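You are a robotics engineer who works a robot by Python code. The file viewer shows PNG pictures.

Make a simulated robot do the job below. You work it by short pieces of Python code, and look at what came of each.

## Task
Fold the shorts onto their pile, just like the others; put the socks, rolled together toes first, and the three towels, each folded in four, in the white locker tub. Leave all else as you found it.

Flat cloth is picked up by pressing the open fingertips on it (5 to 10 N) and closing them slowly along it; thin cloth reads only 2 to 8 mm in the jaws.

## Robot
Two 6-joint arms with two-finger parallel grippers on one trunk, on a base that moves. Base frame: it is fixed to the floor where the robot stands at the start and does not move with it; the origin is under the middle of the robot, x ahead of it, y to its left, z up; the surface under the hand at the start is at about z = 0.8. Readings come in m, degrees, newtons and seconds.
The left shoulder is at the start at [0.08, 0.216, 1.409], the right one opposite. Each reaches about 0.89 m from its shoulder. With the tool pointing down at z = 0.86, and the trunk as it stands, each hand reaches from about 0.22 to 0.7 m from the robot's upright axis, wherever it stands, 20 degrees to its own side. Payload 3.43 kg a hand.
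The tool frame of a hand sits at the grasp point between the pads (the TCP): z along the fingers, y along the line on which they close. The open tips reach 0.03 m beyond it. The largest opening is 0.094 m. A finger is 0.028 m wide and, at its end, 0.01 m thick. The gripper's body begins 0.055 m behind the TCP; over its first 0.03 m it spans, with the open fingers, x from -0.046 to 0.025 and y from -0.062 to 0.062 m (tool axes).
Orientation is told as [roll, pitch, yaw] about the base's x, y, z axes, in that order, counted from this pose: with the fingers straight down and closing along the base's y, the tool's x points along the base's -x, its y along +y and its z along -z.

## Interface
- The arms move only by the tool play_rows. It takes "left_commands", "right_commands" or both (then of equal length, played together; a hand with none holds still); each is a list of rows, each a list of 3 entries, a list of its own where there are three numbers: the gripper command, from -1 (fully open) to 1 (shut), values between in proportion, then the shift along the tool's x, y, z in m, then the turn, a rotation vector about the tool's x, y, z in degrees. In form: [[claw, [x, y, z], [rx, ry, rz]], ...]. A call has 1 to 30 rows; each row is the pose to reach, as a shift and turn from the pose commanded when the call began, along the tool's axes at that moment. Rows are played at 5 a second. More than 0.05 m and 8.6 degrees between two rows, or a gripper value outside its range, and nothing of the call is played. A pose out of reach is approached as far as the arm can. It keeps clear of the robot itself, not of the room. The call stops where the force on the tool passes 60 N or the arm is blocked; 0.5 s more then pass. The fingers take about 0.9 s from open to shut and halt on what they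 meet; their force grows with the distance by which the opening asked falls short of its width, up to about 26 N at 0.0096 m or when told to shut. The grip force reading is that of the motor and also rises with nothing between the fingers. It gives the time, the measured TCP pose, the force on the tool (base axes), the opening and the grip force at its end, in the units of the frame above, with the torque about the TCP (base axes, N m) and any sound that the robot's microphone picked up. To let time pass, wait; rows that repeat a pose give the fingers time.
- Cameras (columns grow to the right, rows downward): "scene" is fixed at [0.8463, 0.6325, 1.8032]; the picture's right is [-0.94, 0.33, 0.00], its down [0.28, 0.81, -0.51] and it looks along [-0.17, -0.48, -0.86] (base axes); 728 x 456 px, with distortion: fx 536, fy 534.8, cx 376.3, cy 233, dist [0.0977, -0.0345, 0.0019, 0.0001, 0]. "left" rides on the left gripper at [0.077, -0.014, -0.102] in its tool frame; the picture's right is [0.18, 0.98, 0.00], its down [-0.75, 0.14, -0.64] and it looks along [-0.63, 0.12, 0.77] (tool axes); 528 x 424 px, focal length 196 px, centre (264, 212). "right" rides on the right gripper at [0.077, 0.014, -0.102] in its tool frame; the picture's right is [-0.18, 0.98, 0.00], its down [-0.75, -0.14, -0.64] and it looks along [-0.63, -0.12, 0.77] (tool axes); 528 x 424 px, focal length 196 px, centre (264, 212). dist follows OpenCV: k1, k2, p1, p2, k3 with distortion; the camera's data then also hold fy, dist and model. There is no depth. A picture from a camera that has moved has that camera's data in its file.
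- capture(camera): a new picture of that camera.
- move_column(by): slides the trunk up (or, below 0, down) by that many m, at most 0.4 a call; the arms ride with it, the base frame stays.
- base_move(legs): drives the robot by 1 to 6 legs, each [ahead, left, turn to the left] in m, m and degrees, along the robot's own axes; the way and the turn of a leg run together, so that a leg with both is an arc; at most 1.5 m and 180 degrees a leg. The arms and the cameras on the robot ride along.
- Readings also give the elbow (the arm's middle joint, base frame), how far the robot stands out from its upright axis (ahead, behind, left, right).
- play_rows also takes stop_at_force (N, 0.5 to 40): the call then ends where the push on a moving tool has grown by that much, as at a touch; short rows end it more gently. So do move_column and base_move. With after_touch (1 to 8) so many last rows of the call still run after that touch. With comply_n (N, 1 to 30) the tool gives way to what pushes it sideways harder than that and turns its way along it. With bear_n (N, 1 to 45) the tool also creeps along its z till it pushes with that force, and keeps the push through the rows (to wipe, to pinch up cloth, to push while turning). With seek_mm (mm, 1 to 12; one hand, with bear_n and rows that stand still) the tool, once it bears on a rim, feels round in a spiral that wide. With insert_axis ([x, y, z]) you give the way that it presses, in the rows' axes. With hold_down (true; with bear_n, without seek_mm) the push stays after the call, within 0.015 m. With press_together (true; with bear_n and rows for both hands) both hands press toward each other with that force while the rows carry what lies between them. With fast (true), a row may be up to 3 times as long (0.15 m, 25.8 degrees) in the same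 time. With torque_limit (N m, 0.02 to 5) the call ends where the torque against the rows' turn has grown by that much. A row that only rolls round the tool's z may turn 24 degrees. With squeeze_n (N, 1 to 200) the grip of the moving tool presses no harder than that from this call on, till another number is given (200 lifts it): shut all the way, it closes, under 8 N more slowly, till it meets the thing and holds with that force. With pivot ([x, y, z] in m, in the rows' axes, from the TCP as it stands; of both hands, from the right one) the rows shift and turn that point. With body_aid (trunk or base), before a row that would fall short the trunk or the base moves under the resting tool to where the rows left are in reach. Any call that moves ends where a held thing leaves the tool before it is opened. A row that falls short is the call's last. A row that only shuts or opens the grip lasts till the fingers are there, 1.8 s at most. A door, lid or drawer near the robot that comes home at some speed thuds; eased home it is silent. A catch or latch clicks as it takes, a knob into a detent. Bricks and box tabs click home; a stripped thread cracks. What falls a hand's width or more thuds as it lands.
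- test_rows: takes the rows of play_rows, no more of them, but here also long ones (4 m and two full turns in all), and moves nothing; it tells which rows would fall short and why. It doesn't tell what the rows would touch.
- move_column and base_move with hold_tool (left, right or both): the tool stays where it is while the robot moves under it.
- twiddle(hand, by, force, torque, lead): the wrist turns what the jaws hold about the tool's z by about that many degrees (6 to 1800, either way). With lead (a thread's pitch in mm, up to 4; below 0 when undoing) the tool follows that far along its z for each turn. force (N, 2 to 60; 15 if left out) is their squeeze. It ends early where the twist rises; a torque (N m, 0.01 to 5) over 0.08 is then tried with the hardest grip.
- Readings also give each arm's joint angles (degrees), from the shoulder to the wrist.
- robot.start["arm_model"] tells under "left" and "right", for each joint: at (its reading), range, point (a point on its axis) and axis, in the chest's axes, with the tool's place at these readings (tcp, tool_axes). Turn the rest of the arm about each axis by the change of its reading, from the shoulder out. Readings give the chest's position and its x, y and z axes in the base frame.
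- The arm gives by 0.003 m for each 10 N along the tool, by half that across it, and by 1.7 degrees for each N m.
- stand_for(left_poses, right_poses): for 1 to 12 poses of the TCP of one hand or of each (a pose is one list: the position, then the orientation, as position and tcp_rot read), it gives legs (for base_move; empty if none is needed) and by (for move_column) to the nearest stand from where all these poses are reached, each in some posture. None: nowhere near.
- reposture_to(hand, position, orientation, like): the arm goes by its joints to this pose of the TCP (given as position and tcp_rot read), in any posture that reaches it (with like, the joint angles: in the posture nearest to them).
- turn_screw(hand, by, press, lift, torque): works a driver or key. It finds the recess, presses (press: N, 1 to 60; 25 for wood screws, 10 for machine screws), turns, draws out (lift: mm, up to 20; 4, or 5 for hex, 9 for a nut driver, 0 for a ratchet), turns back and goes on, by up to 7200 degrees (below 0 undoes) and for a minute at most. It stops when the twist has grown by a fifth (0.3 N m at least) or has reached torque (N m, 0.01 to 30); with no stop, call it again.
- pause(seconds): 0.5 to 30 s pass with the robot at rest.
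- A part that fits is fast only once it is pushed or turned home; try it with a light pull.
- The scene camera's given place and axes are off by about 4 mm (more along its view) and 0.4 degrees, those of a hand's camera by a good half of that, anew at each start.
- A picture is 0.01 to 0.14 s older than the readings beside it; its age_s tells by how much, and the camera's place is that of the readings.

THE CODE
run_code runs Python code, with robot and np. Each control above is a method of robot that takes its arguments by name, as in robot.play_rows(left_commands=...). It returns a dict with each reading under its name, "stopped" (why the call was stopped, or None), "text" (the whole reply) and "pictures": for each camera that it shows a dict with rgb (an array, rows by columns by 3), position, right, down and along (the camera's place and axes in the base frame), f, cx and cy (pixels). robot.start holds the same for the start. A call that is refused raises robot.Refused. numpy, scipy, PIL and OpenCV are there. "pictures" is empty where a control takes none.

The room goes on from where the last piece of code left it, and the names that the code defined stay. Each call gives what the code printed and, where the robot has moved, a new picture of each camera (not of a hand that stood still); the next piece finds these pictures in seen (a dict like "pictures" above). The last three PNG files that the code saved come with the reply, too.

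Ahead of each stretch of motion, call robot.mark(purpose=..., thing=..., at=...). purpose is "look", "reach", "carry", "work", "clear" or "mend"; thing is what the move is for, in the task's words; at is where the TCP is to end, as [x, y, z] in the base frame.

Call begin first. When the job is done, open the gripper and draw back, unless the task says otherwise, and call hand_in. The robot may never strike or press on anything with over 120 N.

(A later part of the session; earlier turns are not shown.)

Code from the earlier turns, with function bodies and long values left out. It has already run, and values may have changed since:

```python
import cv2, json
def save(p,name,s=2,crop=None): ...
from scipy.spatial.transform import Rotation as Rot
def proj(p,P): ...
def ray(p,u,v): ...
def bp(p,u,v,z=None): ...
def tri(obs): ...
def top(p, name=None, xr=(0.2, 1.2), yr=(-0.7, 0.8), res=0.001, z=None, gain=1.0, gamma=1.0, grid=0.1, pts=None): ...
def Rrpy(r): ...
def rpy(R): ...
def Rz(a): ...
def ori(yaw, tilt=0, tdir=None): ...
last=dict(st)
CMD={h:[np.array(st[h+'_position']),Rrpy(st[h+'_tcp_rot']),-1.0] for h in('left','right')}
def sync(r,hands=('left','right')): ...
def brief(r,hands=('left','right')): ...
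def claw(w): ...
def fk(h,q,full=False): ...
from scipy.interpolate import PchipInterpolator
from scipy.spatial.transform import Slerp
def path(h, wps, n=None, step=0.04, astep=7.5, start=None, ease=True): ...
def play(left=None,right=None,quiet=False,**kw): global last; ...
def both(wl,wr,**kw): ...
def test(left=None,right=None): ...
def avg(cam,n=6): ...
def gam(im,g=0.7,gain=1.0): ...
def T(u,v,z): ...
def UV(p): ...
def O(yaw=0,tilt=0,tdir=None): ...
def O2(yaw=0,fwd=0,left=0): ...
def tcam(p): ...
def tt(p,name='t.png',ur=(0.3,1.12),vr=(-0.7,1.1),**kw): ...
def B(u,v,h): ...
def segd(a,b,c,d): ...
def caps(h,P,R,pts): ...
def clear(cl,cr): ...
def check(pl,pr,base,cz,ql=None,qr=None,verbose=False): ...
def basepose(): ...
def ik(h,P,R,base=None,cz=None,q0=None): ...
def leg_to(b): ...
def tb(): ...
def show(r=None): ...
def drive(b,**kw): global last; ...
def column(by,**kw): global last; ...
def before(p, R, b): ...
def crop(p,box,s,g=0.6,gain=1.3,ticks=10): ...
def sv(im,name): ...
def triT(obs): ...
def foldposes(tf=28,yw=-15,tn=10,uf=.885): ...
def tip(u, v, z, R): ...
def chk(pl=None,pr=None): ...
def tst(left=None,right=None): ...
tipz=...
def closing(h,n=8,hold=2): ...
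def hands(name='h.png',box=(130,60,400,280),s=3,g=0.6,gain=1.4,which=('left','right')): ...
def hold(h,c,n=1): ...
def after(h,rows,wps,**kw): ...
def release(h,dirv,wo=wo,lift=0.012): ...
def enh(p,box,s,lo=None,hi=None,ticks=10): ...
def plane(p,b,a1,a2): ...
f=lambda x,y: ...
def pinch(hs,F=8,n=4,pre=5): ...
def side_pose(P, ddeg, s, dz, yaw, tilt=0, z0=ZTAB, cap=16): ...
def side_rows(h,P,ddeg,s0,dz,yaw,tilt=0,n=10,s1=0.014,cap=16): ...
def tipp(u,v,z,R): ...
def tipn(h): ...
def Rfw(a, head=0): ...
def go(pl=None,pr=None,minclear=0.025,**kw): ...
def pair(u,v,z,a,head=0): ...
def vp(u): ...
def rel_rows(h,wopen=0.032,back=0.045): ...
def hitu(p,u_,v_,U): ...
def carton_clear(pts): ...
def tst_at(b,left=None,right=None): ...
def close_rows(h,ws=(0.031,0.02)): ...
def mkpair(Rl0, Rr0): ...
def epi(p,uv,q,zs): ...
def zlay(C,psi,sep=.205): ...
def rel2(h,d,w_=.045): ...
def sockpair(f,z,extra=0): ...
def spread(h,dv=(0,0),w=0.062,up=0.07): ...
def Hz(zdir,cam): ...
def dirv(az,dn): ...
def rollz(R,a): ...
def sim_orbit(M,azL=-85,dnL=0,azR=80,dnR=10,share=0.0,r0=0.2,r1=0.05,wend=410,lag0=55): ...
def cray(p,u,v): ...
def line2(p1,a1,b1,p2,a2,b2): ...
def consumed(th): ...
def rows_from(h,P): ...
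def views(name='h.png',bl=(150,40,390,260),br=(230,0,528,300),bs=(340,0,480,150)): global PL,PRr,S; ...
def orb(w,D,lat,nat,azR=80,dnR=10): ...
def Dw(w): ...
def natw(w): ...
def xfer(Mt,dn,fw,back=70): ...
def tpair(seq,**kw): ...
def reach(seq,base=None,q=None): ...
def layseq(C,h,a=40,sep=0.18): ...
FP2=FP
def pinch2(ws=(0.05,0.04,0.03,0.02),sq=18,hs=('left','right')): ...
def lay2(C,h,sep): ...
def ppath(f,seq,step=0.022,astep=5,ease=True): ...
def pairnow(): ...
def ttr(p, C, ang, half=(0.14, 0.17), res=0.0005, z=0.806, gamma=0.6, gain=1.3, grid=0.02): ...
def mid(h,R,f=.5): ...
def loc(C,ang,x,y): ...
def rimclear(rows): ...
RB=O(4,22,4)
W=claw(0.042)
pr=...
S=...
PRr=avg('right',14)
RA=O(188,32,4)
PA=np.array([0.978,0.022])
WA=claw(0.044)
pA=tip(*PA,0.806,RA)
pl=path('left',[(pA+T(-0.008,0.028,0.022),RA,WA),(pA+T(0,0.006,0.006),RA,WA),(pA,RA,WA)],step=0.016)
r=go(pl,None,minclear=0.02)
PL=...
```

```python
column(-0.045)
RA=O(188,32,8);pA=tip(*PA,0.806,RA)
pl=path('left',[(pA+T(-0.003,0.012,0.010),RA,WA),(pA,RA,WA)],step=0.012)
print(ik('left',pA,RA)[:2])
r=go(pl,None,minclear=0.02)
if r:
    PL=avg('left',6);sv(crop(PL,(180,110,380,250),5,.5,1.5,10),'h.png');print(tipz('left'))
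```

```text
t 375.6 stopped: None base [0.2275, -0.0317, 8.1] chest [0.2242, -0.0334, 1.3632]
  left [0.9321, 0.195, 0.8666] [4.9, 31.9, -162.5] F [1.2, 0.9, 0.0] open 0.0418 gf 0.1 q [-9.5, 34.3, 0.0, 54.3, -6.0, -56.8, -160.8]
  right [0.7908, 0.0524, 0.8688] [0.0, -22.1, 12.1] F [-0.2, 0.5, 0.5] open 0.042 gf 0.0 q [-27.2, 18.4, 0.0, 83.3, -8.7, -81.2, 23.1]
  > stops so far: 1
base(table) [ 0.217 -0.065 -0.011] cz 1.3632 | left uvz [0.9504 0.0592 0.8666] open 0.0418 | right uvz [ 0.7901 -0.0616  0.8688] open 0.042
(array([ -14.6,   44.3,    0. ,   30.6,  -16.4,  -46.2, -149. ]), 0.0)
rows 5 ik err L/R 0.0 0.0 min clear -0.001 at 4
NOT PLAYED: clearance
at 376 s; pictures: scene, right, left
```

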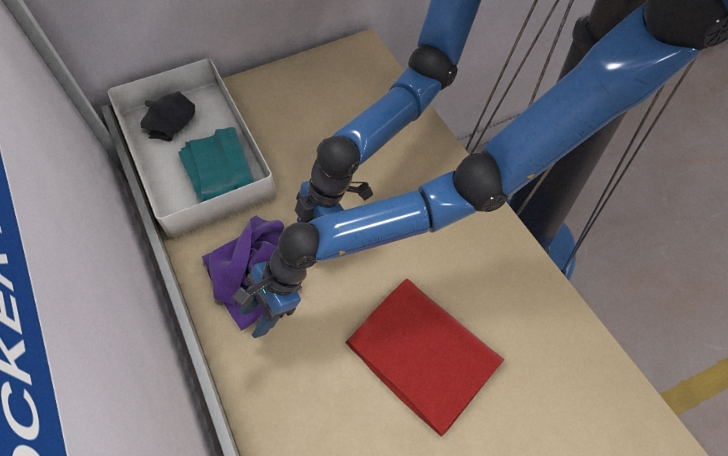

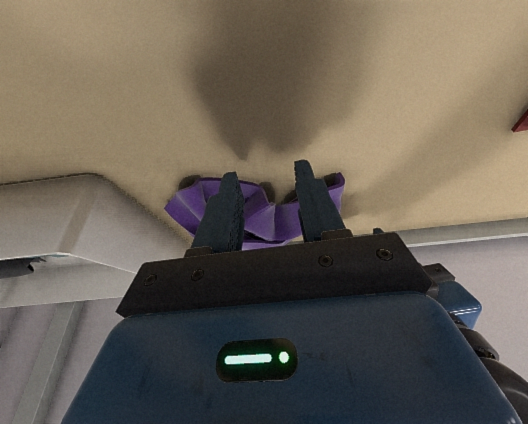

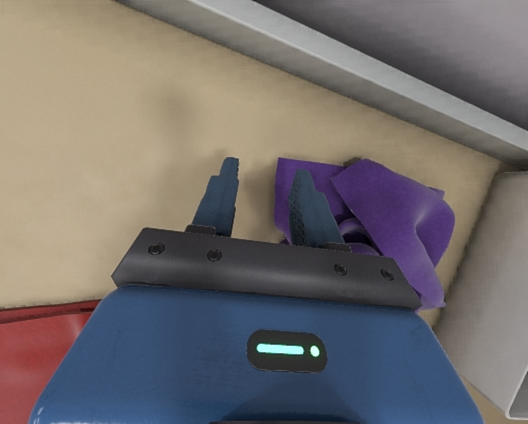

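```python
pr=path('right',[(CMD['right'][0]+T(-0.005,-0.035,0),None,None)],n=len(pl))
r=go(pl,pr,minclear=0.02)
if r:
    print(tipz('left'));pinch2(ws=(0.035,0.026,0.018),sq=20,hs=('left',))
    PL=avg('left',6);sv(crop(PL,(180,110,380,250),5,.5,1.5,10),'h.png')
```

```text
rows 5 ik err L/R 0.0 0.0 min clear 0.032 at 2
t 377.4 stopped: None base [0.2275, -0.0317, 8.1] chest [0.2245, -0.0335, 1.3632]
  left [0.9491, 0.1577, 0.8372] [0.0, 31.9, -163.7] F [0.6, 1.1, 0.9] open 0.0418 gf 0.1 q [-14.6, 44.0, 0.0, 31.2, -16.3, -46.5, -149.1]
  right [0.7905, 0.0168, 0.8682] [0.0, -22.1, 12.1] F [0.6, 0.5, -0.1] open 0.042 gf 0.1 q [-23.6, 15.1, 0.0, 87.9, -7.4, -82.1, 19.4]
  > left joints allow a turn about the tool's z of: [20.0, -320.0]
  > right joints allow a turn about the tool's z of: [150.0, -190.0]
  > stops so far: 1
base(table) [ 0.217 -0.065 -0.011] cz 1.3632 | left uvz [0.9619 0.0199 0.8372] open 0.0418 | right uvz [ 0.7847 -0.0968  0.8682] open 0.042
[0.9776 0.0221 0.8054]
contact [('left', array([0.9807, 0.0218, 0.8037]), [-0.6, 0.9, 6.3])]
t 381.7 stopped: None base [0.2274, -0.0317, 8.1] chest [0.2222, -0.0339, 1.3632]
  left [0.9544, 0.1582, 0.835] [0.6, 32.2, -163.5] F [0.6, 1.3, 8.9] open 0.0049 gf 23.8 q [-14.3, 48.1, 0.0, 22.3, -17.0, -41.4, -147.7]
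  > left joints allow a turn about the tool's z of: [30.0, -320.0]
  > stops so far: 1
base(table) [ 0.215 -0.065  0.   ] cz 1.3632 | left uvz [0.9672 0.0196 0.835 ] open 0.0049 | right uvz [ 0.7833 -0.0968  0.8692] open 0.042
at 382 s; pictures: scene, right, left, h.png
```

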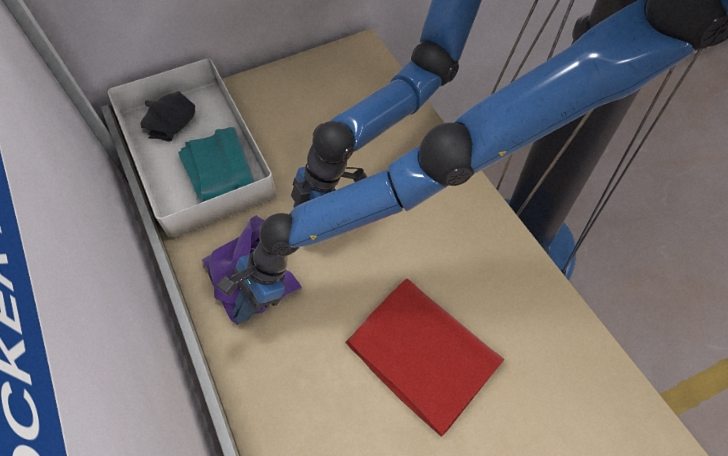

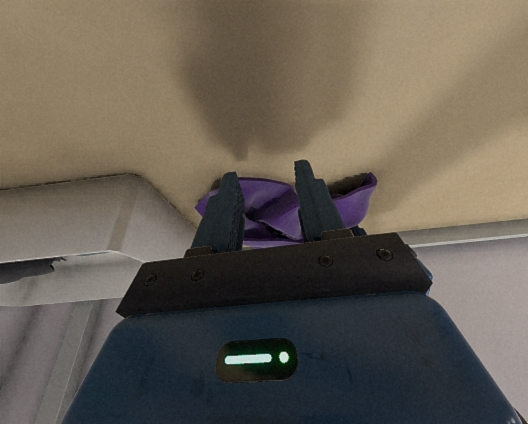

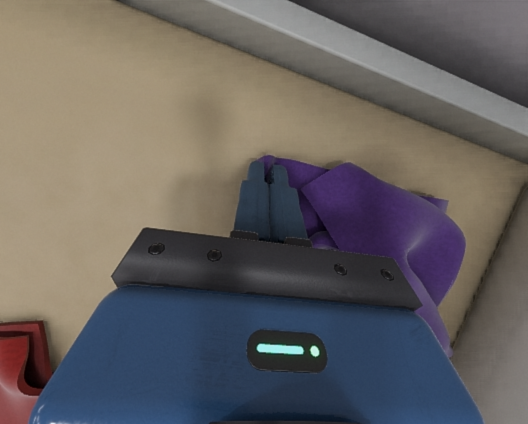

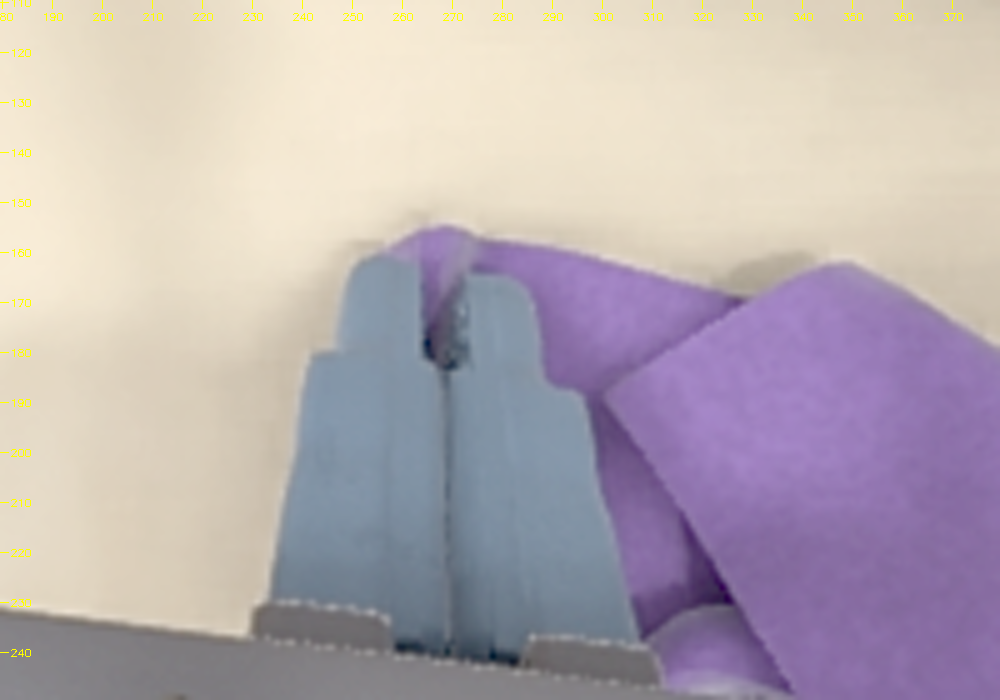

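```python
RA2=O(205,30,15);RB=O(14,22,14);WB=claw(0.052)
pl=path('left',[(tipp(0.98,0.04,0.828,RA),RA,1.0),(tipp(0.965,0.125,0.865,RA2),RA2,1.0)],step=0.016)
n=len(pl)
pr=hold('right',CMD['right'][2],3)+path('right',[(tipp(0.84,-0.01,0.862,RB),RB,WB)],n=n-1)
robot.mark(purpose='reach',thing='purple towel',at=list(T(0.86,0.0,0.835)))
r=go(pl,pr,minclear=0.02)
if r:
    S=avg('scene',6);PL=avg('left',6);PRr=avg('right',6)
    sv(np.hstack([crop(PL,(230,90,500,300),3.5,.55,1.4,20)[:730],crop(PRr,(170,100,400,260),4.57,.55,1.4,10)[:730]]),'h.png')
```

```text
rows 10 ik err L/R 0.0 0.0 min clear 0.028 at 9
t 384.0 stopped: None base [0.2275, -0.0317, 8.1] chest [0.2247, -0.0331, 1.3632]
  left [0.9225, 0.2565, 0.8875] [4.8, 29.3, -145.5] F [1.4, 1.4, 0.1] open 0.0044 gf 22.3 q [-6.0, 35.2, 0.0, 57.5, -12.1, -65.3, -146.7]
  right [0.8218, 0.1066, 0.8892] [0.0, -21.9, 22.1] F [0.2, -0.7, -0.3] open 0.052 gf 0.0 q [-28.7, 27.8, 0.0, 72.4, -5.6, -79.0, 14.9]
  > left joints allow a turn about the tool's z of: [20.0, -320.0]
  > right joints allow a turn about the tool's z of: [150.0, -180.0]
  > stops so far: 1
base(table) [ 0.218 -0.065 -0.011] cz 1.3632 | left uvz [0.9498 0.1215 0.8875] open 0.0044 | right uvz [ 0.8286 -0.0124  0.8892] open 0.052
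at 384 s; pictures: scene, right, left, h.png
```

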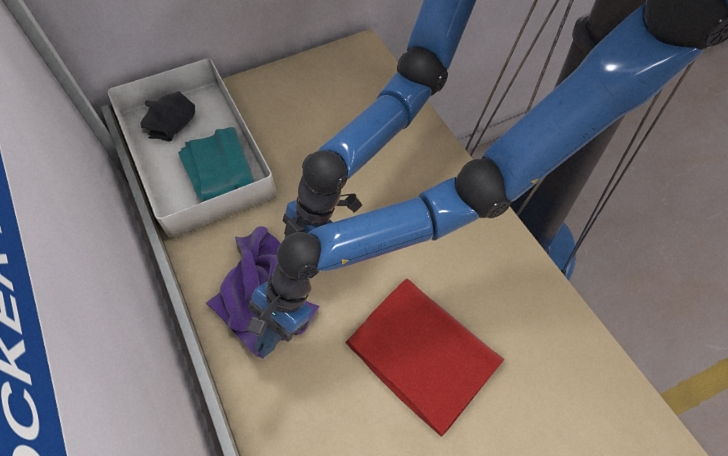

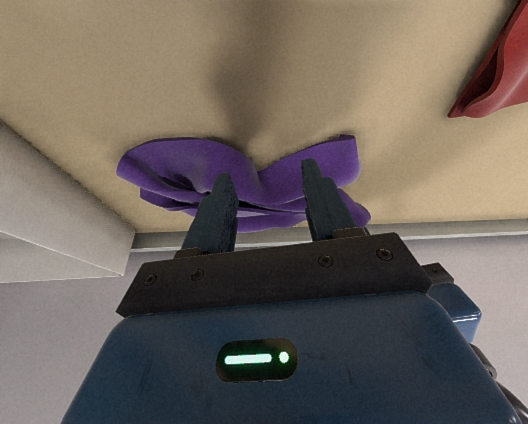

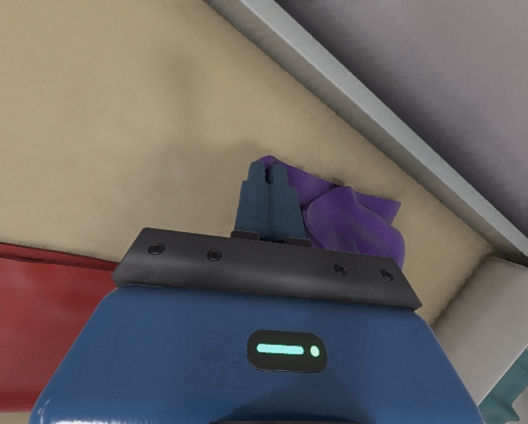

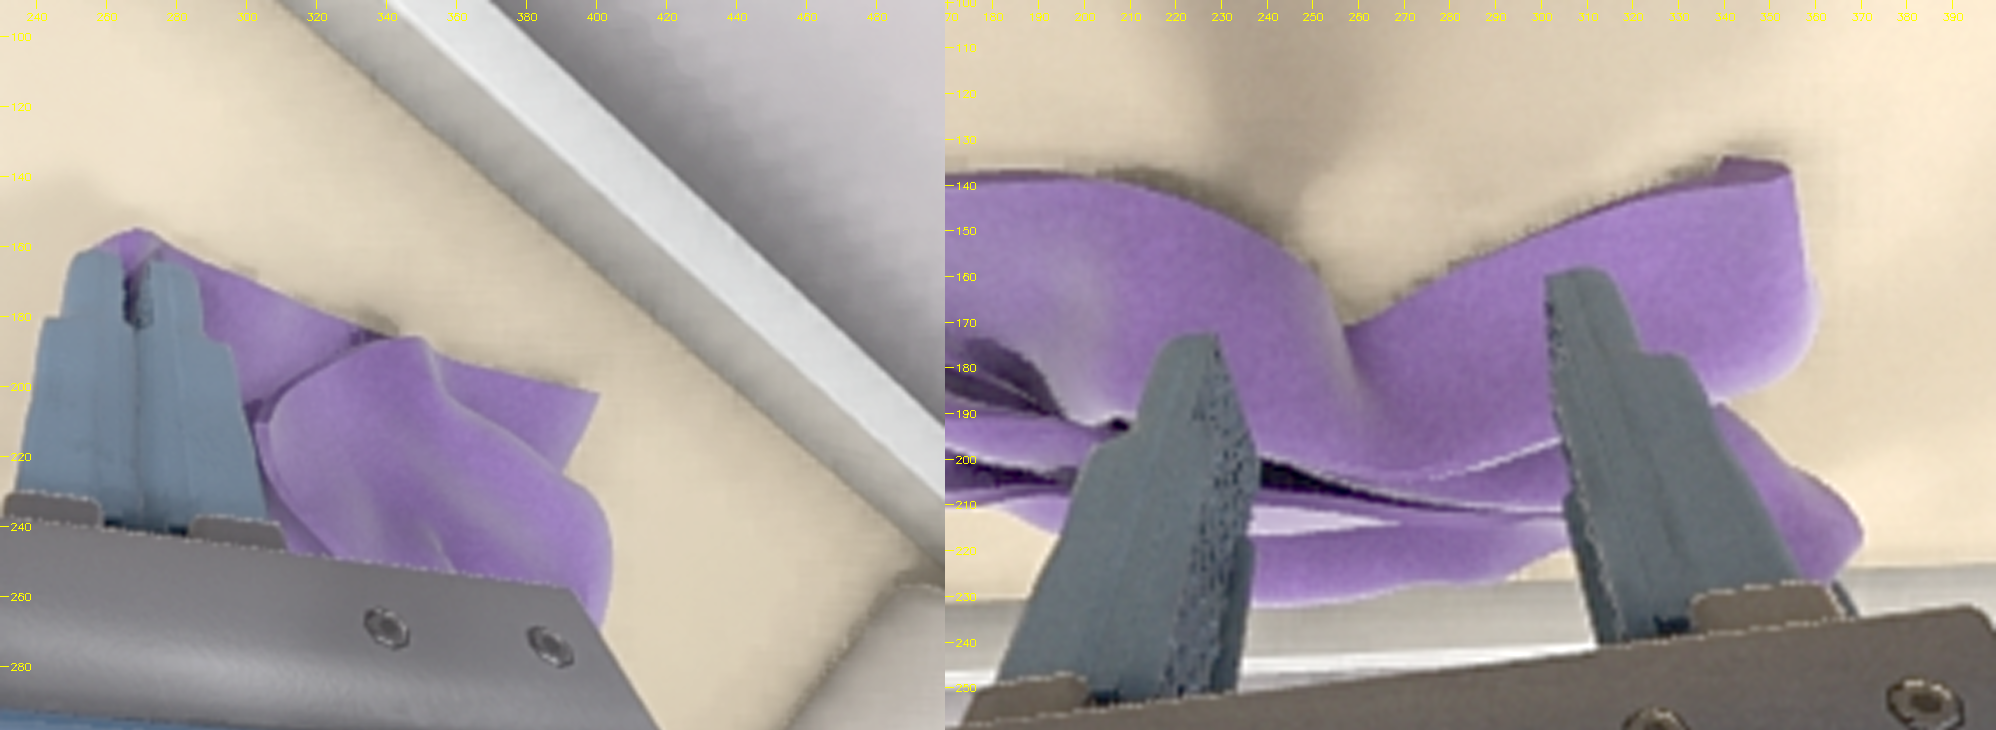

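```python
D_,e=triT([(PL,400,202),(S,207,303)]);print(D_,e,UV(bp(PL,400,202,0.803)))
print('tips',tipn('left'),np.linalg.norm(D_-tipn('left')))
print('B',UV(bp(PRr,340,135,0.803)).round(3))
sv(np.hstack([crop(S,(195,215,330,365),6,.6,1.3,10),cv2.resize(crop(PL,(310,160,430,290),6,.5,1.5,10),(830,900))]),'h.png')
```

```text
[ 1.0268 -0.023   0.8267] [0.0025, 0.0025] [ 1.03767218 -0.0426708   0.803     ]
tips [0.964  0.1257 0.8614] 0.16510487576083271
B [0.846 0.069 0.803]
at 384 s; pictures: h.png
```

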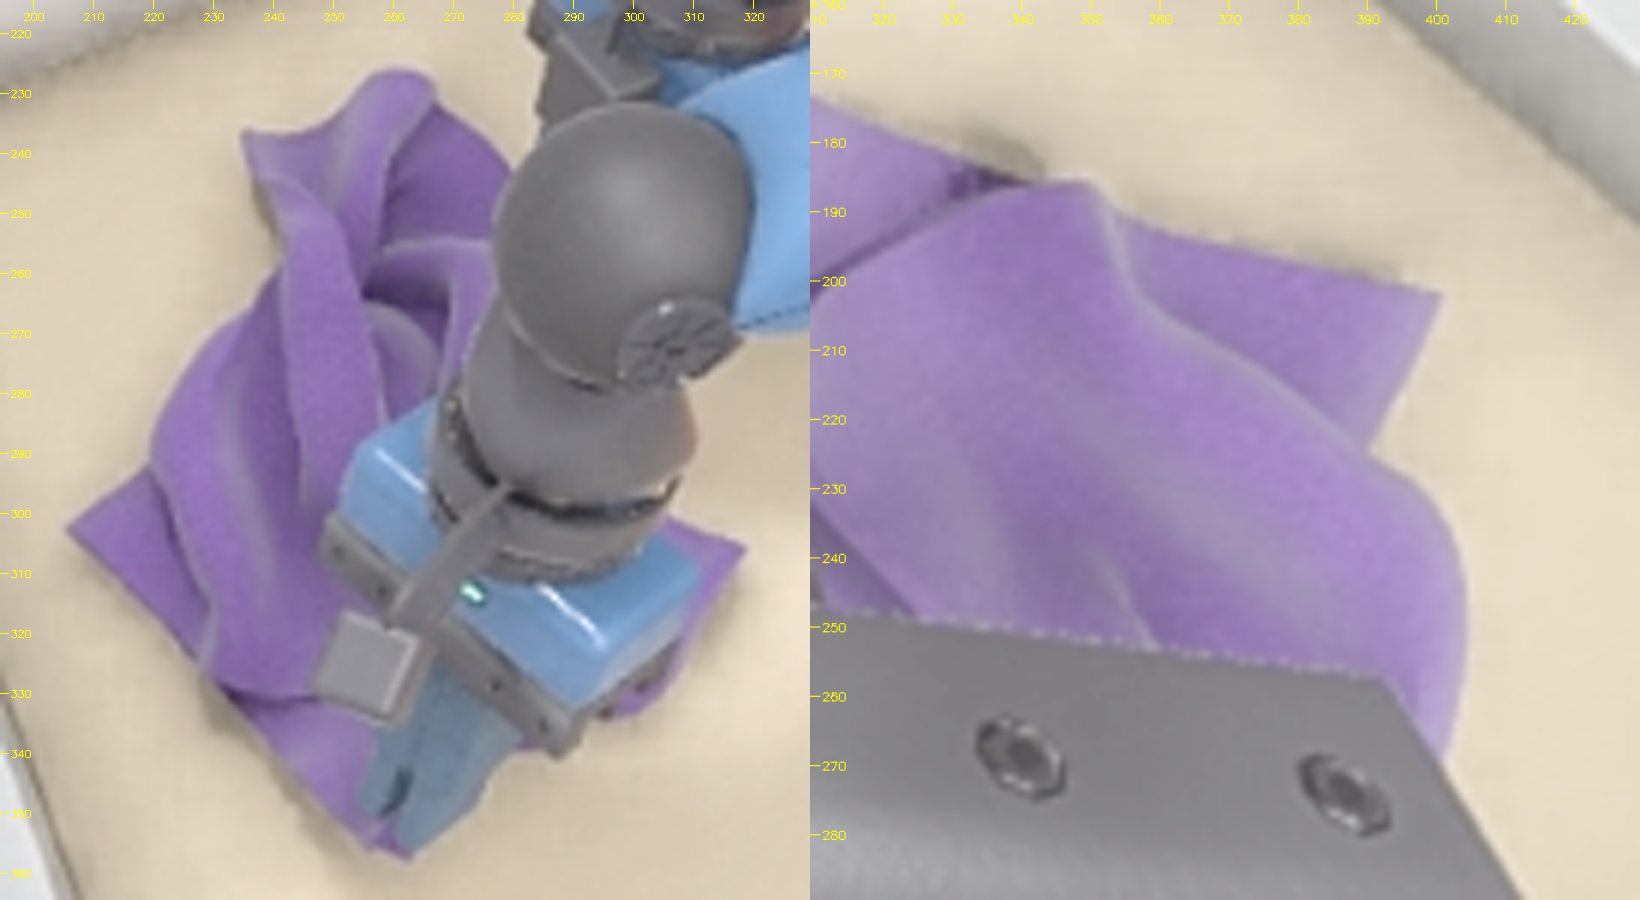

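```python
kw=dict(ur=(0.80,0.96),vr=(-0.04,0.14),res=0.00025,gamma=0.55,gain=1.3,grid=0.02,z=0.812)
sv(np.hstack([tt(p,None,**kw) for p in(PRr,S)]),'h.png')
print(triT([(S,318.5,306),(PRr,354,137)]),triT([(S,300,333),(PRr,358,175)]))
RA3=O(205,35,-28);RB=O(24,24,24)
ql,el,ptl=ik('left',tipp(0.965,0.125,0.865,RA3),RA3);pB=tip(0.868,0.06,0.805,RB);qr,er,ptr=ik('right',pB,RB)
print(ql,el,qr,er,clear(caps('left',tipp(0.965,0.125,0.865,RA3),RA3,ptl),caps('right',pB,RB,ptr)))
```

```text
(array([0.8362, 0.076 , 0.8153]), [0.0016, 0.0016]) (array([0.8909, 0.1092, 0.8141]), [0.0025, 0.0025])
[   3.9   33.6    0.    58.7   19.9  -63.  -163.4] 0.0 [-32.   40.1   0.   41.   -3.8 -57.4   9.4] 0.0 0.03431616128779832
at 384 s; pictures: h.png
```

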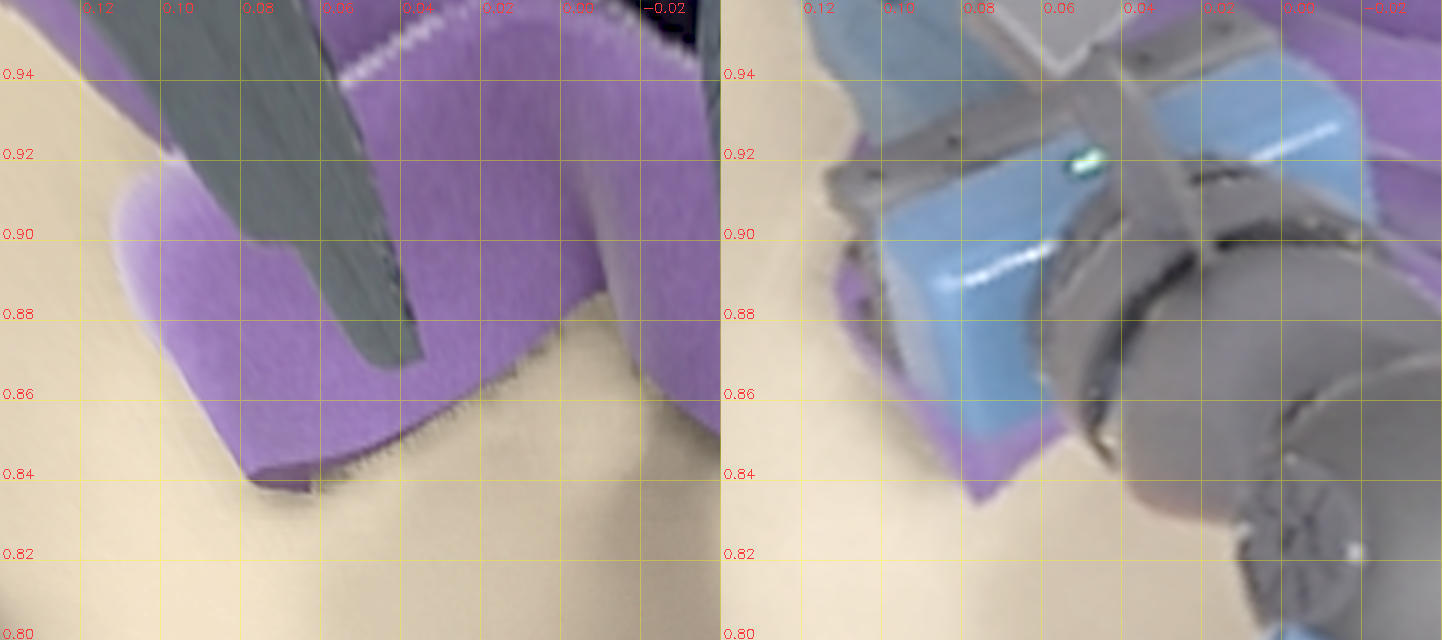

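```python
RA3=O(205,36,-36);RB=O(28,25,28);WB=claw(0.046);pB=tip(0.8655,0.0715,0.807,RB)
pr=path('right',[(pB+T(-0.008,-0.03,0.04),RB,WB),(pB+T(0,-0.002,0.016),RB,WB),(pB,RB,WB)],step=0.016)
pl=path('left',[(tipp(0.968,0.128,0.865,RA3),RA3,1.0)],n=6)
pr=hold('right',CMD['right'][2],2)+pr;pl=pl+[pl[-1]]*(len(pr)-len(pl))
robot.mark(purpose='reach',thing='purple towel',at=list(pB))
r=go(pl,pr,minclear=0.02)
if r:
    print(tipz('right'));pinch2(ws=(0.037,0.028,0.02),sq=20,hs=('right',))
    PRr=avg('right',6);sv(crop(PRr,(160,100,360,240),5,.5,1.5,10),'h.png')
```

```text
rows 9 ik err L/R 0.0 0.0 min clear 0.038 at 7
t 386.3 stopped: None base [0.2275, -0.0317, 8.1] chest [0.2246, -0.0332, 1.3632]
  left [0.9231, 0.2738, 0.8854] [31.6, 16.4, -141.9] F [0.9, 0.3, -0.3] open 0.0043 gf 22.0 q [5.8, 36.4, 0.0, 53.0, 25.1, -63.8, -166.7]
  right [0.8356, 0.188, 0.8391] [0.2, -24.9, 36.4] F [-0.5, 0.4, 0.0] open 0.0459 gf 0.0 q [-32.4, 39.9, 0.0, 41.5, -1.9, -56.6, 5.0]
  > left joints allow a turn about the tool's z of: [0.0, -340.0]
  > right joints allow a turn about the tool's z of: [160.0, -170.0]
  > stops so far: 1
base(table) [ 0.218 -0.065 -0.011] cz 1.3632 | left uvz [0.9528 0.1385 0.8854] open 0.0043 | right uvz [0.8539 0.0662 0.8391] open 0.0459
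[0.865  0.0722 0.8068]
contact [('right', array([0.8672, 0.0726, 0.8032]), [-0.9, -1.0, 5.9])]
t 390.0 stopped: None base [0.2275, -0.0317, 8.1] chest [0.2235, -0.0339, 1.3632]
  right [0.8386, 0.1897, 0.8352] [0.0, -25.4, 36.2] F [1.1, 0.4, 7.5] open 0.0058 gf 23.2 q [-32.5, 41.4, 0.0, 37.8, -2.4, -53.9, 5.5]
  > right joints allow a turn about the tool's z of: [160.0, -170.0]
  > stops so far: 1
base(table) [ 0.216 -0.066 -0.011] cz 1.3632 | left uvz [0.9521 0.1382 0.8862] open 0.0043 | right uvz [0.8571 0.0674 0.8352] open 0.0058
at 390 s; pictures: scene, right, left, h.png
```

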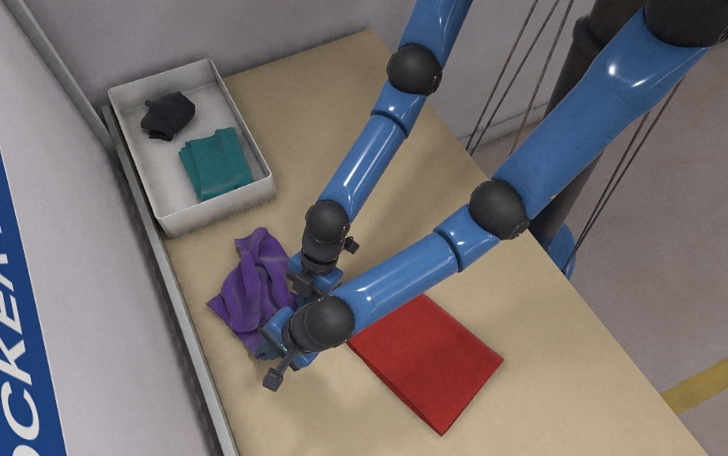

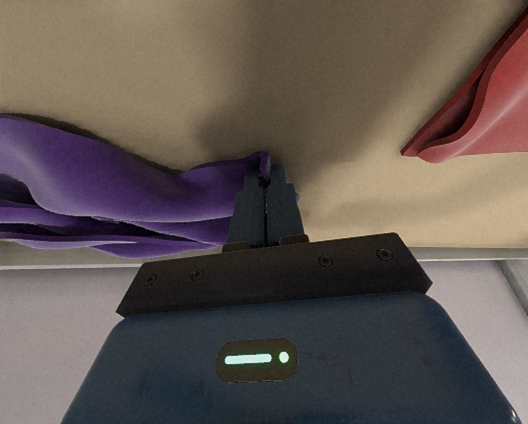

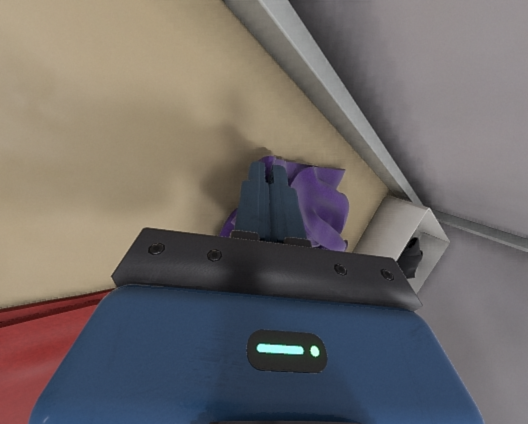

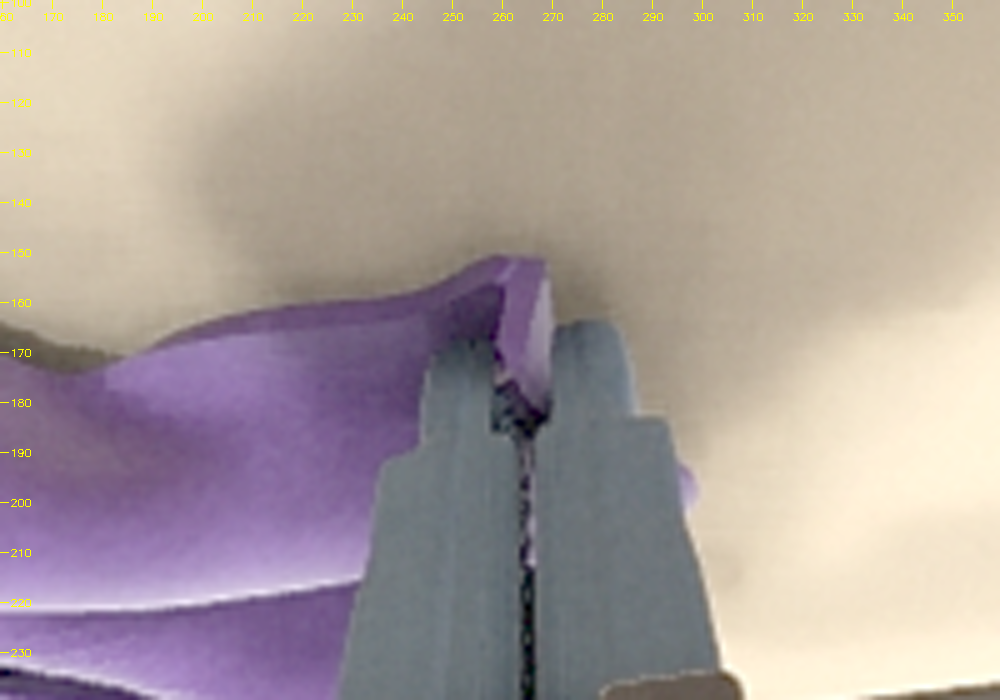

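```python
FP3=mkpair(O2(-90,0,12),O2(90,0,18))
tl,tr=tipn('left'),tipn('right');print(tl,tr)
k1=FP3(0.91,0.075,0.935,0.17,-38,22);k2=FP3(0.91,0.03,1.04,0.185,-14,38);k3=FP3(0.92,0.0,1.14,0.19,0,50)
Rl1=mid('left',k1[0][1],.45);Rr1=mid('right',k1[1][1],.35)
wl=[(tipp(0.965,0.135,0.905,Rl1),Rl1,1.0),k1[0],k2[0],k3[0]];wr=[(tipp(0.862,0.05,0.86,Rr1),Rr1,1.0),k1[1],k2[1],k3[1]]
def sync2(wl,wr,step=0.025,astep=6):
    # both hands pass their waypoints at the same time
    WL=[tuple(CMD['left'])]+wl;WR=[tuple(CMD['right'])]+wr
    d=[max(max(np.linalg.norm(W[i+1][0]-W[i][0])/step,np.degrees(Rot.from_matrix(W[i][1].T@W[i+1][1]).magnitude())/astep,1e-3) for W in(WL,WR)) for i in range(len(wl))]
    s=np.r_[0,np.cumsum(d)];n=max(2,int(np.ceil(s[-1])));u=np.arange(1,n+1)/n;u=0.7*u+0.3*(0.5-0.5*np.cos(np.pi*u));t=np.clip(u*s[-1],0,s[-1]);out=[]
    for W in(WL,WR):
        Pi=PchipInterpolator(s,np.array([w[0]+0.03*w[1][:,2] for w in W]));Ri=Slerp(s,Rot.from_matrix(np.array([w[1] for w in W])))
        out.append([(Pi(x)-0.03*Ri(x).as_matrix()[:,2],Ri(x).as_matrix(),float(np.interp(x,s,[w[2] for w in W]))) for x in t])
    return out
def seps(pl,pr): return np.round([np.linalg.norm(a[0]+.03*a[1][:,2]-b[0]-.03*b[1][:,2]) for a,b in zip(pl,pr)],3)
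pl,pr=sync2(wl,wr);print(seps(pl,pr))
robot.mark(purpose='work',thing='purple towel',at=list(pr[-1][0]))
r=go(pl,pr,minclear=0.02)
if r:
    avg('scene',8);S=avg('scene',4);PL=avg('left',4);PRr=avg('right',4)
    sv(crop(S,(120,120,360,380),4,.6,1.3,20),'h.png')
```

```text
[0.9662 0.1282 0.8617] [0.8685 0.0734 0.8081]
[0.131 0.136 0.141 0.147 0.156 0.166 0.175 0.179 0.181 0.183 0.185 0.187 0.189 0.19  0.19  0.19 ]
rows 16 ik err L/R 0.0 0.0 min clear 0.042 at 0
t 393.8 stopped: None base [0.2275, -0.0317, 8.1] chest [0.2247, -0.0331, 1.3632]
  left [0.8774, 0.2143, 1.1556] [50.1, 8.3, -72.2] F [4.9, 1.1, -2.0] open 0.0043 gf 21.3 q [-13.6, 31.8, 0.0, 106.2, -22.8, -91.3, -81.1]
  right [0.9063, 0.0265, 1.154] [-50.9, -11.6, 112.0] F [0.5, 0.8, -1.1] open 0.0051 gf 21.2 q [-14.0, 32.1, 0.0, 104.5, 7.1, -85.2, -81.4]
  > left joints allow a turn about the tool's z of: [90.0, -250.0]
  > right joints allow a turn about the tool's z of: [250.0, -90.0]
  > stops so far: 1
base(table) [ 0.218 -0.065 -0.011] cz 1.3632 | left uvz [0.8991 0.0862 1.1556] open 0.0043 | right uvz [ 0.9007 -0.1038  1.154 ] open 0.0051
at 397 s; pictures: scene, right, left, h.png
```

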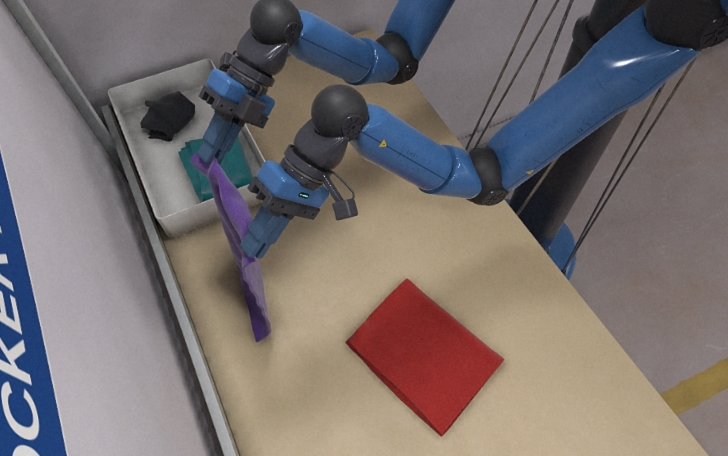

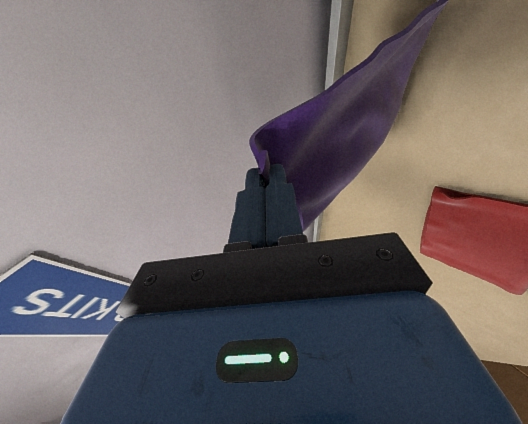

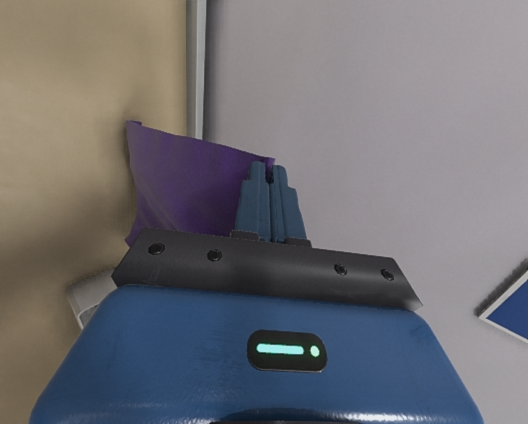

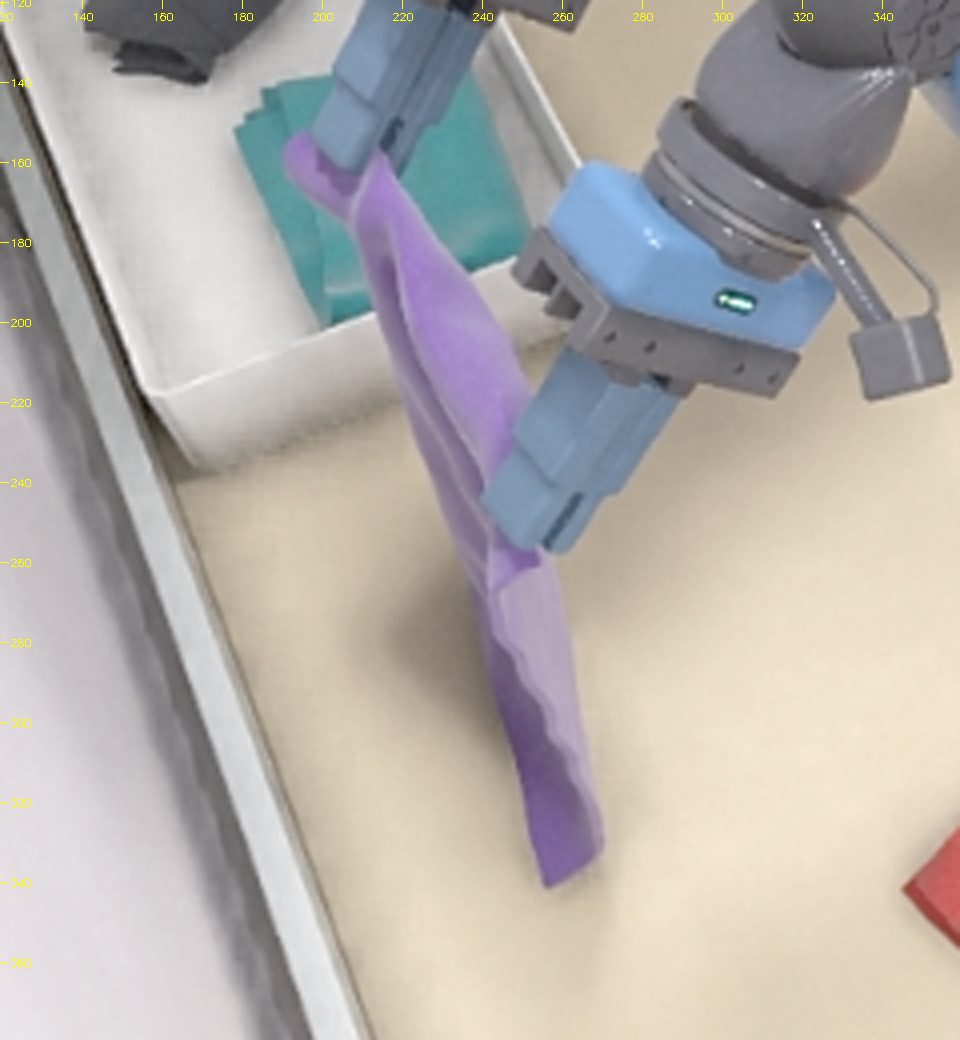

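```python
print(tipn('left'),tipn('right'))
print('left corner',triT([(S,257,341),(PL,140,123)]),'bend',triT([(S,270,331),(PL,127,122)]),UV(bp(S,257,341,0.803)))
FP=FP3
def reach(seq,base=None,q=None,cz=None):
    ql,qr=q or (last['left_joint angles'],last['right_joint angles'])
    for s in seq:
        a,b=FP(*s);ql,el,pl_=ik('left',a[0],a[1],base,cz,ql);qr,er,pr_=ik('right',b[0],b[1],base,cz,qr)
        print(np.round(s,3),el,ql,er,qr,round(clear(caps('left',a[0],a[1],pl_),caps('right',b[0],b[1],pr_)),3))
C=np.array([0.69,-0.10]);H=28;dH=np.array([np.cos(np.radians(H)),np.sin(np.radians(H))])
Z=lambda x,z,a,sep=0.203:(*(C+dH*x),z,sep,H,a)
b4=B(0.13,-0.14,0)
reach([Z(0.135,1.18,48),Z(0.10,1.14,45),Z(-0.02,1.05,35),Z(-0.11,0.975,25),Z(-0.07,0.94,15),Z(0.0,0.885,3),Z(0.05,0.825,-8),Z(0.09,0.82,0)],b4)
```

```text
[0.9213 0.0927 1.1366] [ 0.9224 -0.0946  1.1355]
left corner (array([0.9696, 0.0833, 0.8113]), [0.0035, 0.0035]) bend (array([0.9403, 0.0866, 0.8351]), [0.0034, 0.0034]) [0.96791953 0.08296321 0.803     ]
[ 0.809 -0.037  1.18   0.203 28.    48.   ] 0.0 [ -19.    35.6    0.   110.6  -46.  -110.7  -68.7] 0.0 [  -9.3   45.9    0.    87.7   31.3  -91.4 -103.7] 0.099
[ 0.778 -0.053  1.14   0.203 28.    45.   ] 0.0 [ -21.6   30.     0.   113.8  -45.8 -112.8  -65.8] 0.0 [  -8.3   39.5    0.    93.6   31.3  -94.3 -103.6] 0.099
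[ 0.672 -0.109  1.05   0.203 28.    35.   ] 21.9 [ -32.4   13.1    0.   122.7  -43.9 -115.   -53.9] 0.0 [  -4.3   22.8    0.   110.1   31.3 -104.9 -103.5] 0.101
[ 0.593 -0.152  0.975  0.203 28.    25.   ] 35.5 [ -39.9    2.     0.   124.2  -34.1 -115.   -39.3] 0.0 [  -0.9   11.1    0.   116.1   29.3 -110.4 -106.6] 0.103
[ 0.628 -0.133  0.94   0.203 28.    15.   ] 29.6 [ -29.3    6.9    0.   114.9  -23.  -115.   -43.4] 0.0 [  -5.3   19.4    0.    99.6   23.9 -110.6 -104.9] 0.102
[ 0.69  -0.1    0.885  0.203 28.     3.   ] 8.3 [ -16.9   18.6    0.    92.1  -12.  -115.   -49.7] 0.0 [  -9.9   35.5    0.    64.4   18.4 -102.2 -105. ] 0.1
[ 0.734 -0.077  0.825  0.203 28.    -8.   ] 0.0 [  -9.7   30.6    0.    62.8   -4.9 -107.   -54. ] 27.2 [ -12.6   57.7    0.    12.5   15.2  -77.6 -107.7] 0.099
[ 0.769 -0.058  0.82   0.203 28.     0.   ] 0.0 [ -9.2  32.    0.   60.   -9.6 -99.2 -53.7] 34.4 [ -12.9   57.5    0.    12.5   17.7  -68.9 -110.4] 0.098
at 397 s; pictures: none, as the robot has not moved
```

```python
FP4=mkpair(O2(-90,0,-2),O2(90,0,7));FP=FP4
C=np.array([0.67,-0.11])
b4=B(0.125,-0.15,0)
reach([Z(0.135,1.18,50),Z(0.10,1.14,47),Z(-0.02,1.05,38),Z(-0.11,0.975,28),Z(-0.07,0.94,17),Z(0.0,0.885,3),Z(0.05,0.825,-8),Z(0.09,0.82,2)],b4)
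sh=np.array([0.218-0.125,-0.065+0.15,0,0,0,0])
reach([np.array(Z(0.135,1.19,52))+sh])
FP=FP2;reach([(*C,0.806,0.145,H-90,0)],b4,q=([-20,30,0,60,0,-90,-120],[-20,0,0,100,0,-90,0]));FP=FP4
```

```text
[ 0.789 -0.047  1.18   0.203 28.    50.   ] 0.0 [ -14.9   29.2    0.   123.6  -31.4 -107.8  -70.3] 0.0 [-13.8  41.1   0.   97.9  17.7 -91.  -99.2] 0.109
[ 0.758 -0.063  1.14   0.203 28.    47.   ] 0.0 [ -17.8   23.1    0.   126.7  -31.8 -108.6  -66.9] 0.0 [-13.1  34.8   0.  103.4  17.8 -93.4 -99.6] 0.109
[ 0.652 -0.119  1.05   0.203 28.    38.   ] 0.0 [ -30.2    7.6    0.   134.1  -33.3 -113.5  -53.8] 0.0 [  -9.5   17.2    0.   119.5   18.4 -101.4 -101.5] 0.109
[ 0.573 -0.162  0.975  0.203 28.    28.   ] 0.8 [ -39.7   -2.4    0.   133.8  -27.7 -115.   -38.3] 0.0 [  -6.5    4.8    0.   125.1   17.2 -105.4 -105.1] 0.109
[ 0.608 -0.143  0.94   0.203 28.    17.   ] 0.0 [ -26.3    1.9    0.   125.2  -13.8 -114.7  -43.2] 0.0 [ -10.6   14.2    0.   108.8   12.3 -108.4 -103. ] 0.109
[ 0.67  -0.11   0.885  0.203 28.     3.   ] 0.0 [ -11.8   11.6    0.   104.    -0.4 -112.   -50.4] 0.0 [ -14.7   30.7    0.    74.5    7.7 -103.8 -101.6] 0.109
[ 0.714 -0.087  0.825  0.203 28.    -8.   ] 0.0 [  -4.7   21.8    0.    77.8    6.2 -105.3  -55.8] 9.3 [ -16.7   57.8    0.    12.5    5.4  -77.7 -102.2] 0.109
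[ 0.749 -0.068  0.82   0.203 28.     2.   ] 0.0 [ -4.7  21.7   0.   77.5   0.6 -96.5 -57.2] 10.1 [ -16.7   57.5    0.    12.5    7.7  -67.6 -104.1] 0.109
[ 0.882  0.038  1.19   0.203 28.    52.   ] 0.0 [ -15.4   29.4    0.   124.4  -32.6 -106.8  -70.9] 0.0 [-13.7  40.9   0.   99.1  18.1 -90.1 -99.2] 0.109
[  0.67   -0.11    0.806   0.145 -62.      0.   ] 0.0 [ -12.2   41.8    0.    40.3    6.4  -89.8 -140.2] 0.0 [-29.    9.9   0.   91.2  -0.2 -91.1   1. ] 0.048
at 397 s; pictures: none, as the robot has not moved
```

```python
FP4=mkpair(O2(-90,0,-2),O2(90,0,4));FP=FP4
C=np.array([0.655,-0.115])
k=np.array(Z(0.10,1.19,53))+sh;k0=FP(0.905,0.0,1.175,0.195,8,52);k1=FP(*k)
pl,pr=sync2([k0[0],k1[0]],[k0[1],k1[1]],step=0.02,astep=4);print(seps(pl,pr))
robot.mark(purpose='work',thing='purple towel',at=list(FP(*Z(0.05,0.825,-8))[1][0]))
r=go(pl,pr)
if r:
    drive(b4)
    s0_=pairnow()[:5]+(53,);print(np.round(s0_,3))
    pl,pr=ppath(FP,[s0_,Z(0.088,1.15,50),Z(0.0,1.075,42),Z(-0.075,1.015,36),Z(-0.118,0.978,32)],step=0.02)
    r=go(pl,pr)
    S=avg('scene',6);PL=avg('left',4);PRr=avg('right',4)
    sv(np.hstack([ttr(p,C,H,half=(0.17,0.17),res=0.00055,z=0.803) for p in(PL,PRr,S)]),'h.png')
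```

```text
[0.192 0.193 0.196 0.198 0.2   0.201 0.202 0.203]
rows 8 ik err L/R 0.0 0.0 min clear 0.09 at 0
t 398.5 stopped: None base [0.2275, -0.0317, 8.1] chest [0.2242, -0.0337, 1.3632]
  left [0.747, 0.202, 1.2061] [52.8, -0.7, -55.3] F [4.4, -0.7, -0.1] open 0.0043 gf 21.3 q [-21.6, 25.6, 0.0, 131.3, -38.7, -110.2, -71.1]
  right [0.8691, 0.0399, 1.2047] [-52.6, -2.7, 129.8] F [-1.2, 2.3, 0.4] open 0.0051 gf 21.7 q [-13.8, 34.8, 0.0, 111.1, 15.7, -94.9, -97.6]
  > left joints allow a turn about the tool's z of: [100.0, -240.0]
  > right joints allow a turn about the tool's z of: [270.0, -70.0]
  > stops so far: 1
base(table) [ 0.217 -0.066 -0.011] cz 1.3632 | left uvz [0.7683 0.0927 1.2061] open 0.0043 | right uvz [ 0.8658 -0.0852  1.2047] open 0.0051
t 400.7 stopped: None base [0.1446, -0.1317, 7.9] chest [0.1443, -0.1313, 1.3632]
  left [0.6676, 0.1042, 1.2061] [52.8, -0.7, -55.4] F [6.3, -0.1, -1.6] open 0.0043 gf 21.5 q [-21.6, 25.6, 0.0, 131.2, -38.7, -110.1, -71.1]
  right [0.7894, -0.0581, 1.2046] [-52.8, -2.6, 129.7] F [-1.1, 2.7, 0.2] open 0.0051 gf 21.2 q [-13.8, 34.7, 0.0, 111.2, 15.6, -94.6, -97.7]
  > stops so far: 1
base(table) [ 0.124 -0.151 -0.04 ] cz 1.3632 | left uvz [0.6756 0.0073 1.2061] open 0.0043 | right uvz [ 0.7729 -0.1708  1.2046] open 0.0051
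[ 0.745 -0.07   1.187  0.2   28.631 53.   ]
rows 15 ik err L/R 0.0 0.0 min clear 0.102 at 0
t 404.8 stopped: None base [0.1448, -0.1315, 7.9] chest [0.1444, -0.1304, 1.3632]
  left [0.4962, -0.0152, 1.0034] [32.3, -2.0, -54.7] F [3.6, -0.8, -0.1] open 0.0043 gf 21.8 q [-46.8, -5.3, 0.0, 135.7, -33.6, -114.4, -34.1]
  right [0.6173, -0.181, 1.0038] [-32.5, -3.2, 128.4] F [-1.7, 4.1, 1.1] open 0.0051 gf 21.3 q [-6.7, -1.8, 0.0, 131.9, 15.2, -100.4, -105.8]
  > left joints allow a turn about the tool's z of: [130.0, -200.0]
  > right joints allow a turn about the tool's z of: [270.0, -60.0]
  > stops so far: 1
base(table) [ 0.124 -0.15  -0.023] cz 1.3632 | left uvz [ 0.4889 -0.0862  1.0034] open 0.0043 | right uvz [ 0.5849 -0.2677  1.0038] open 0.0051
at 405 s; pictures: scene, right, left, h.png
```

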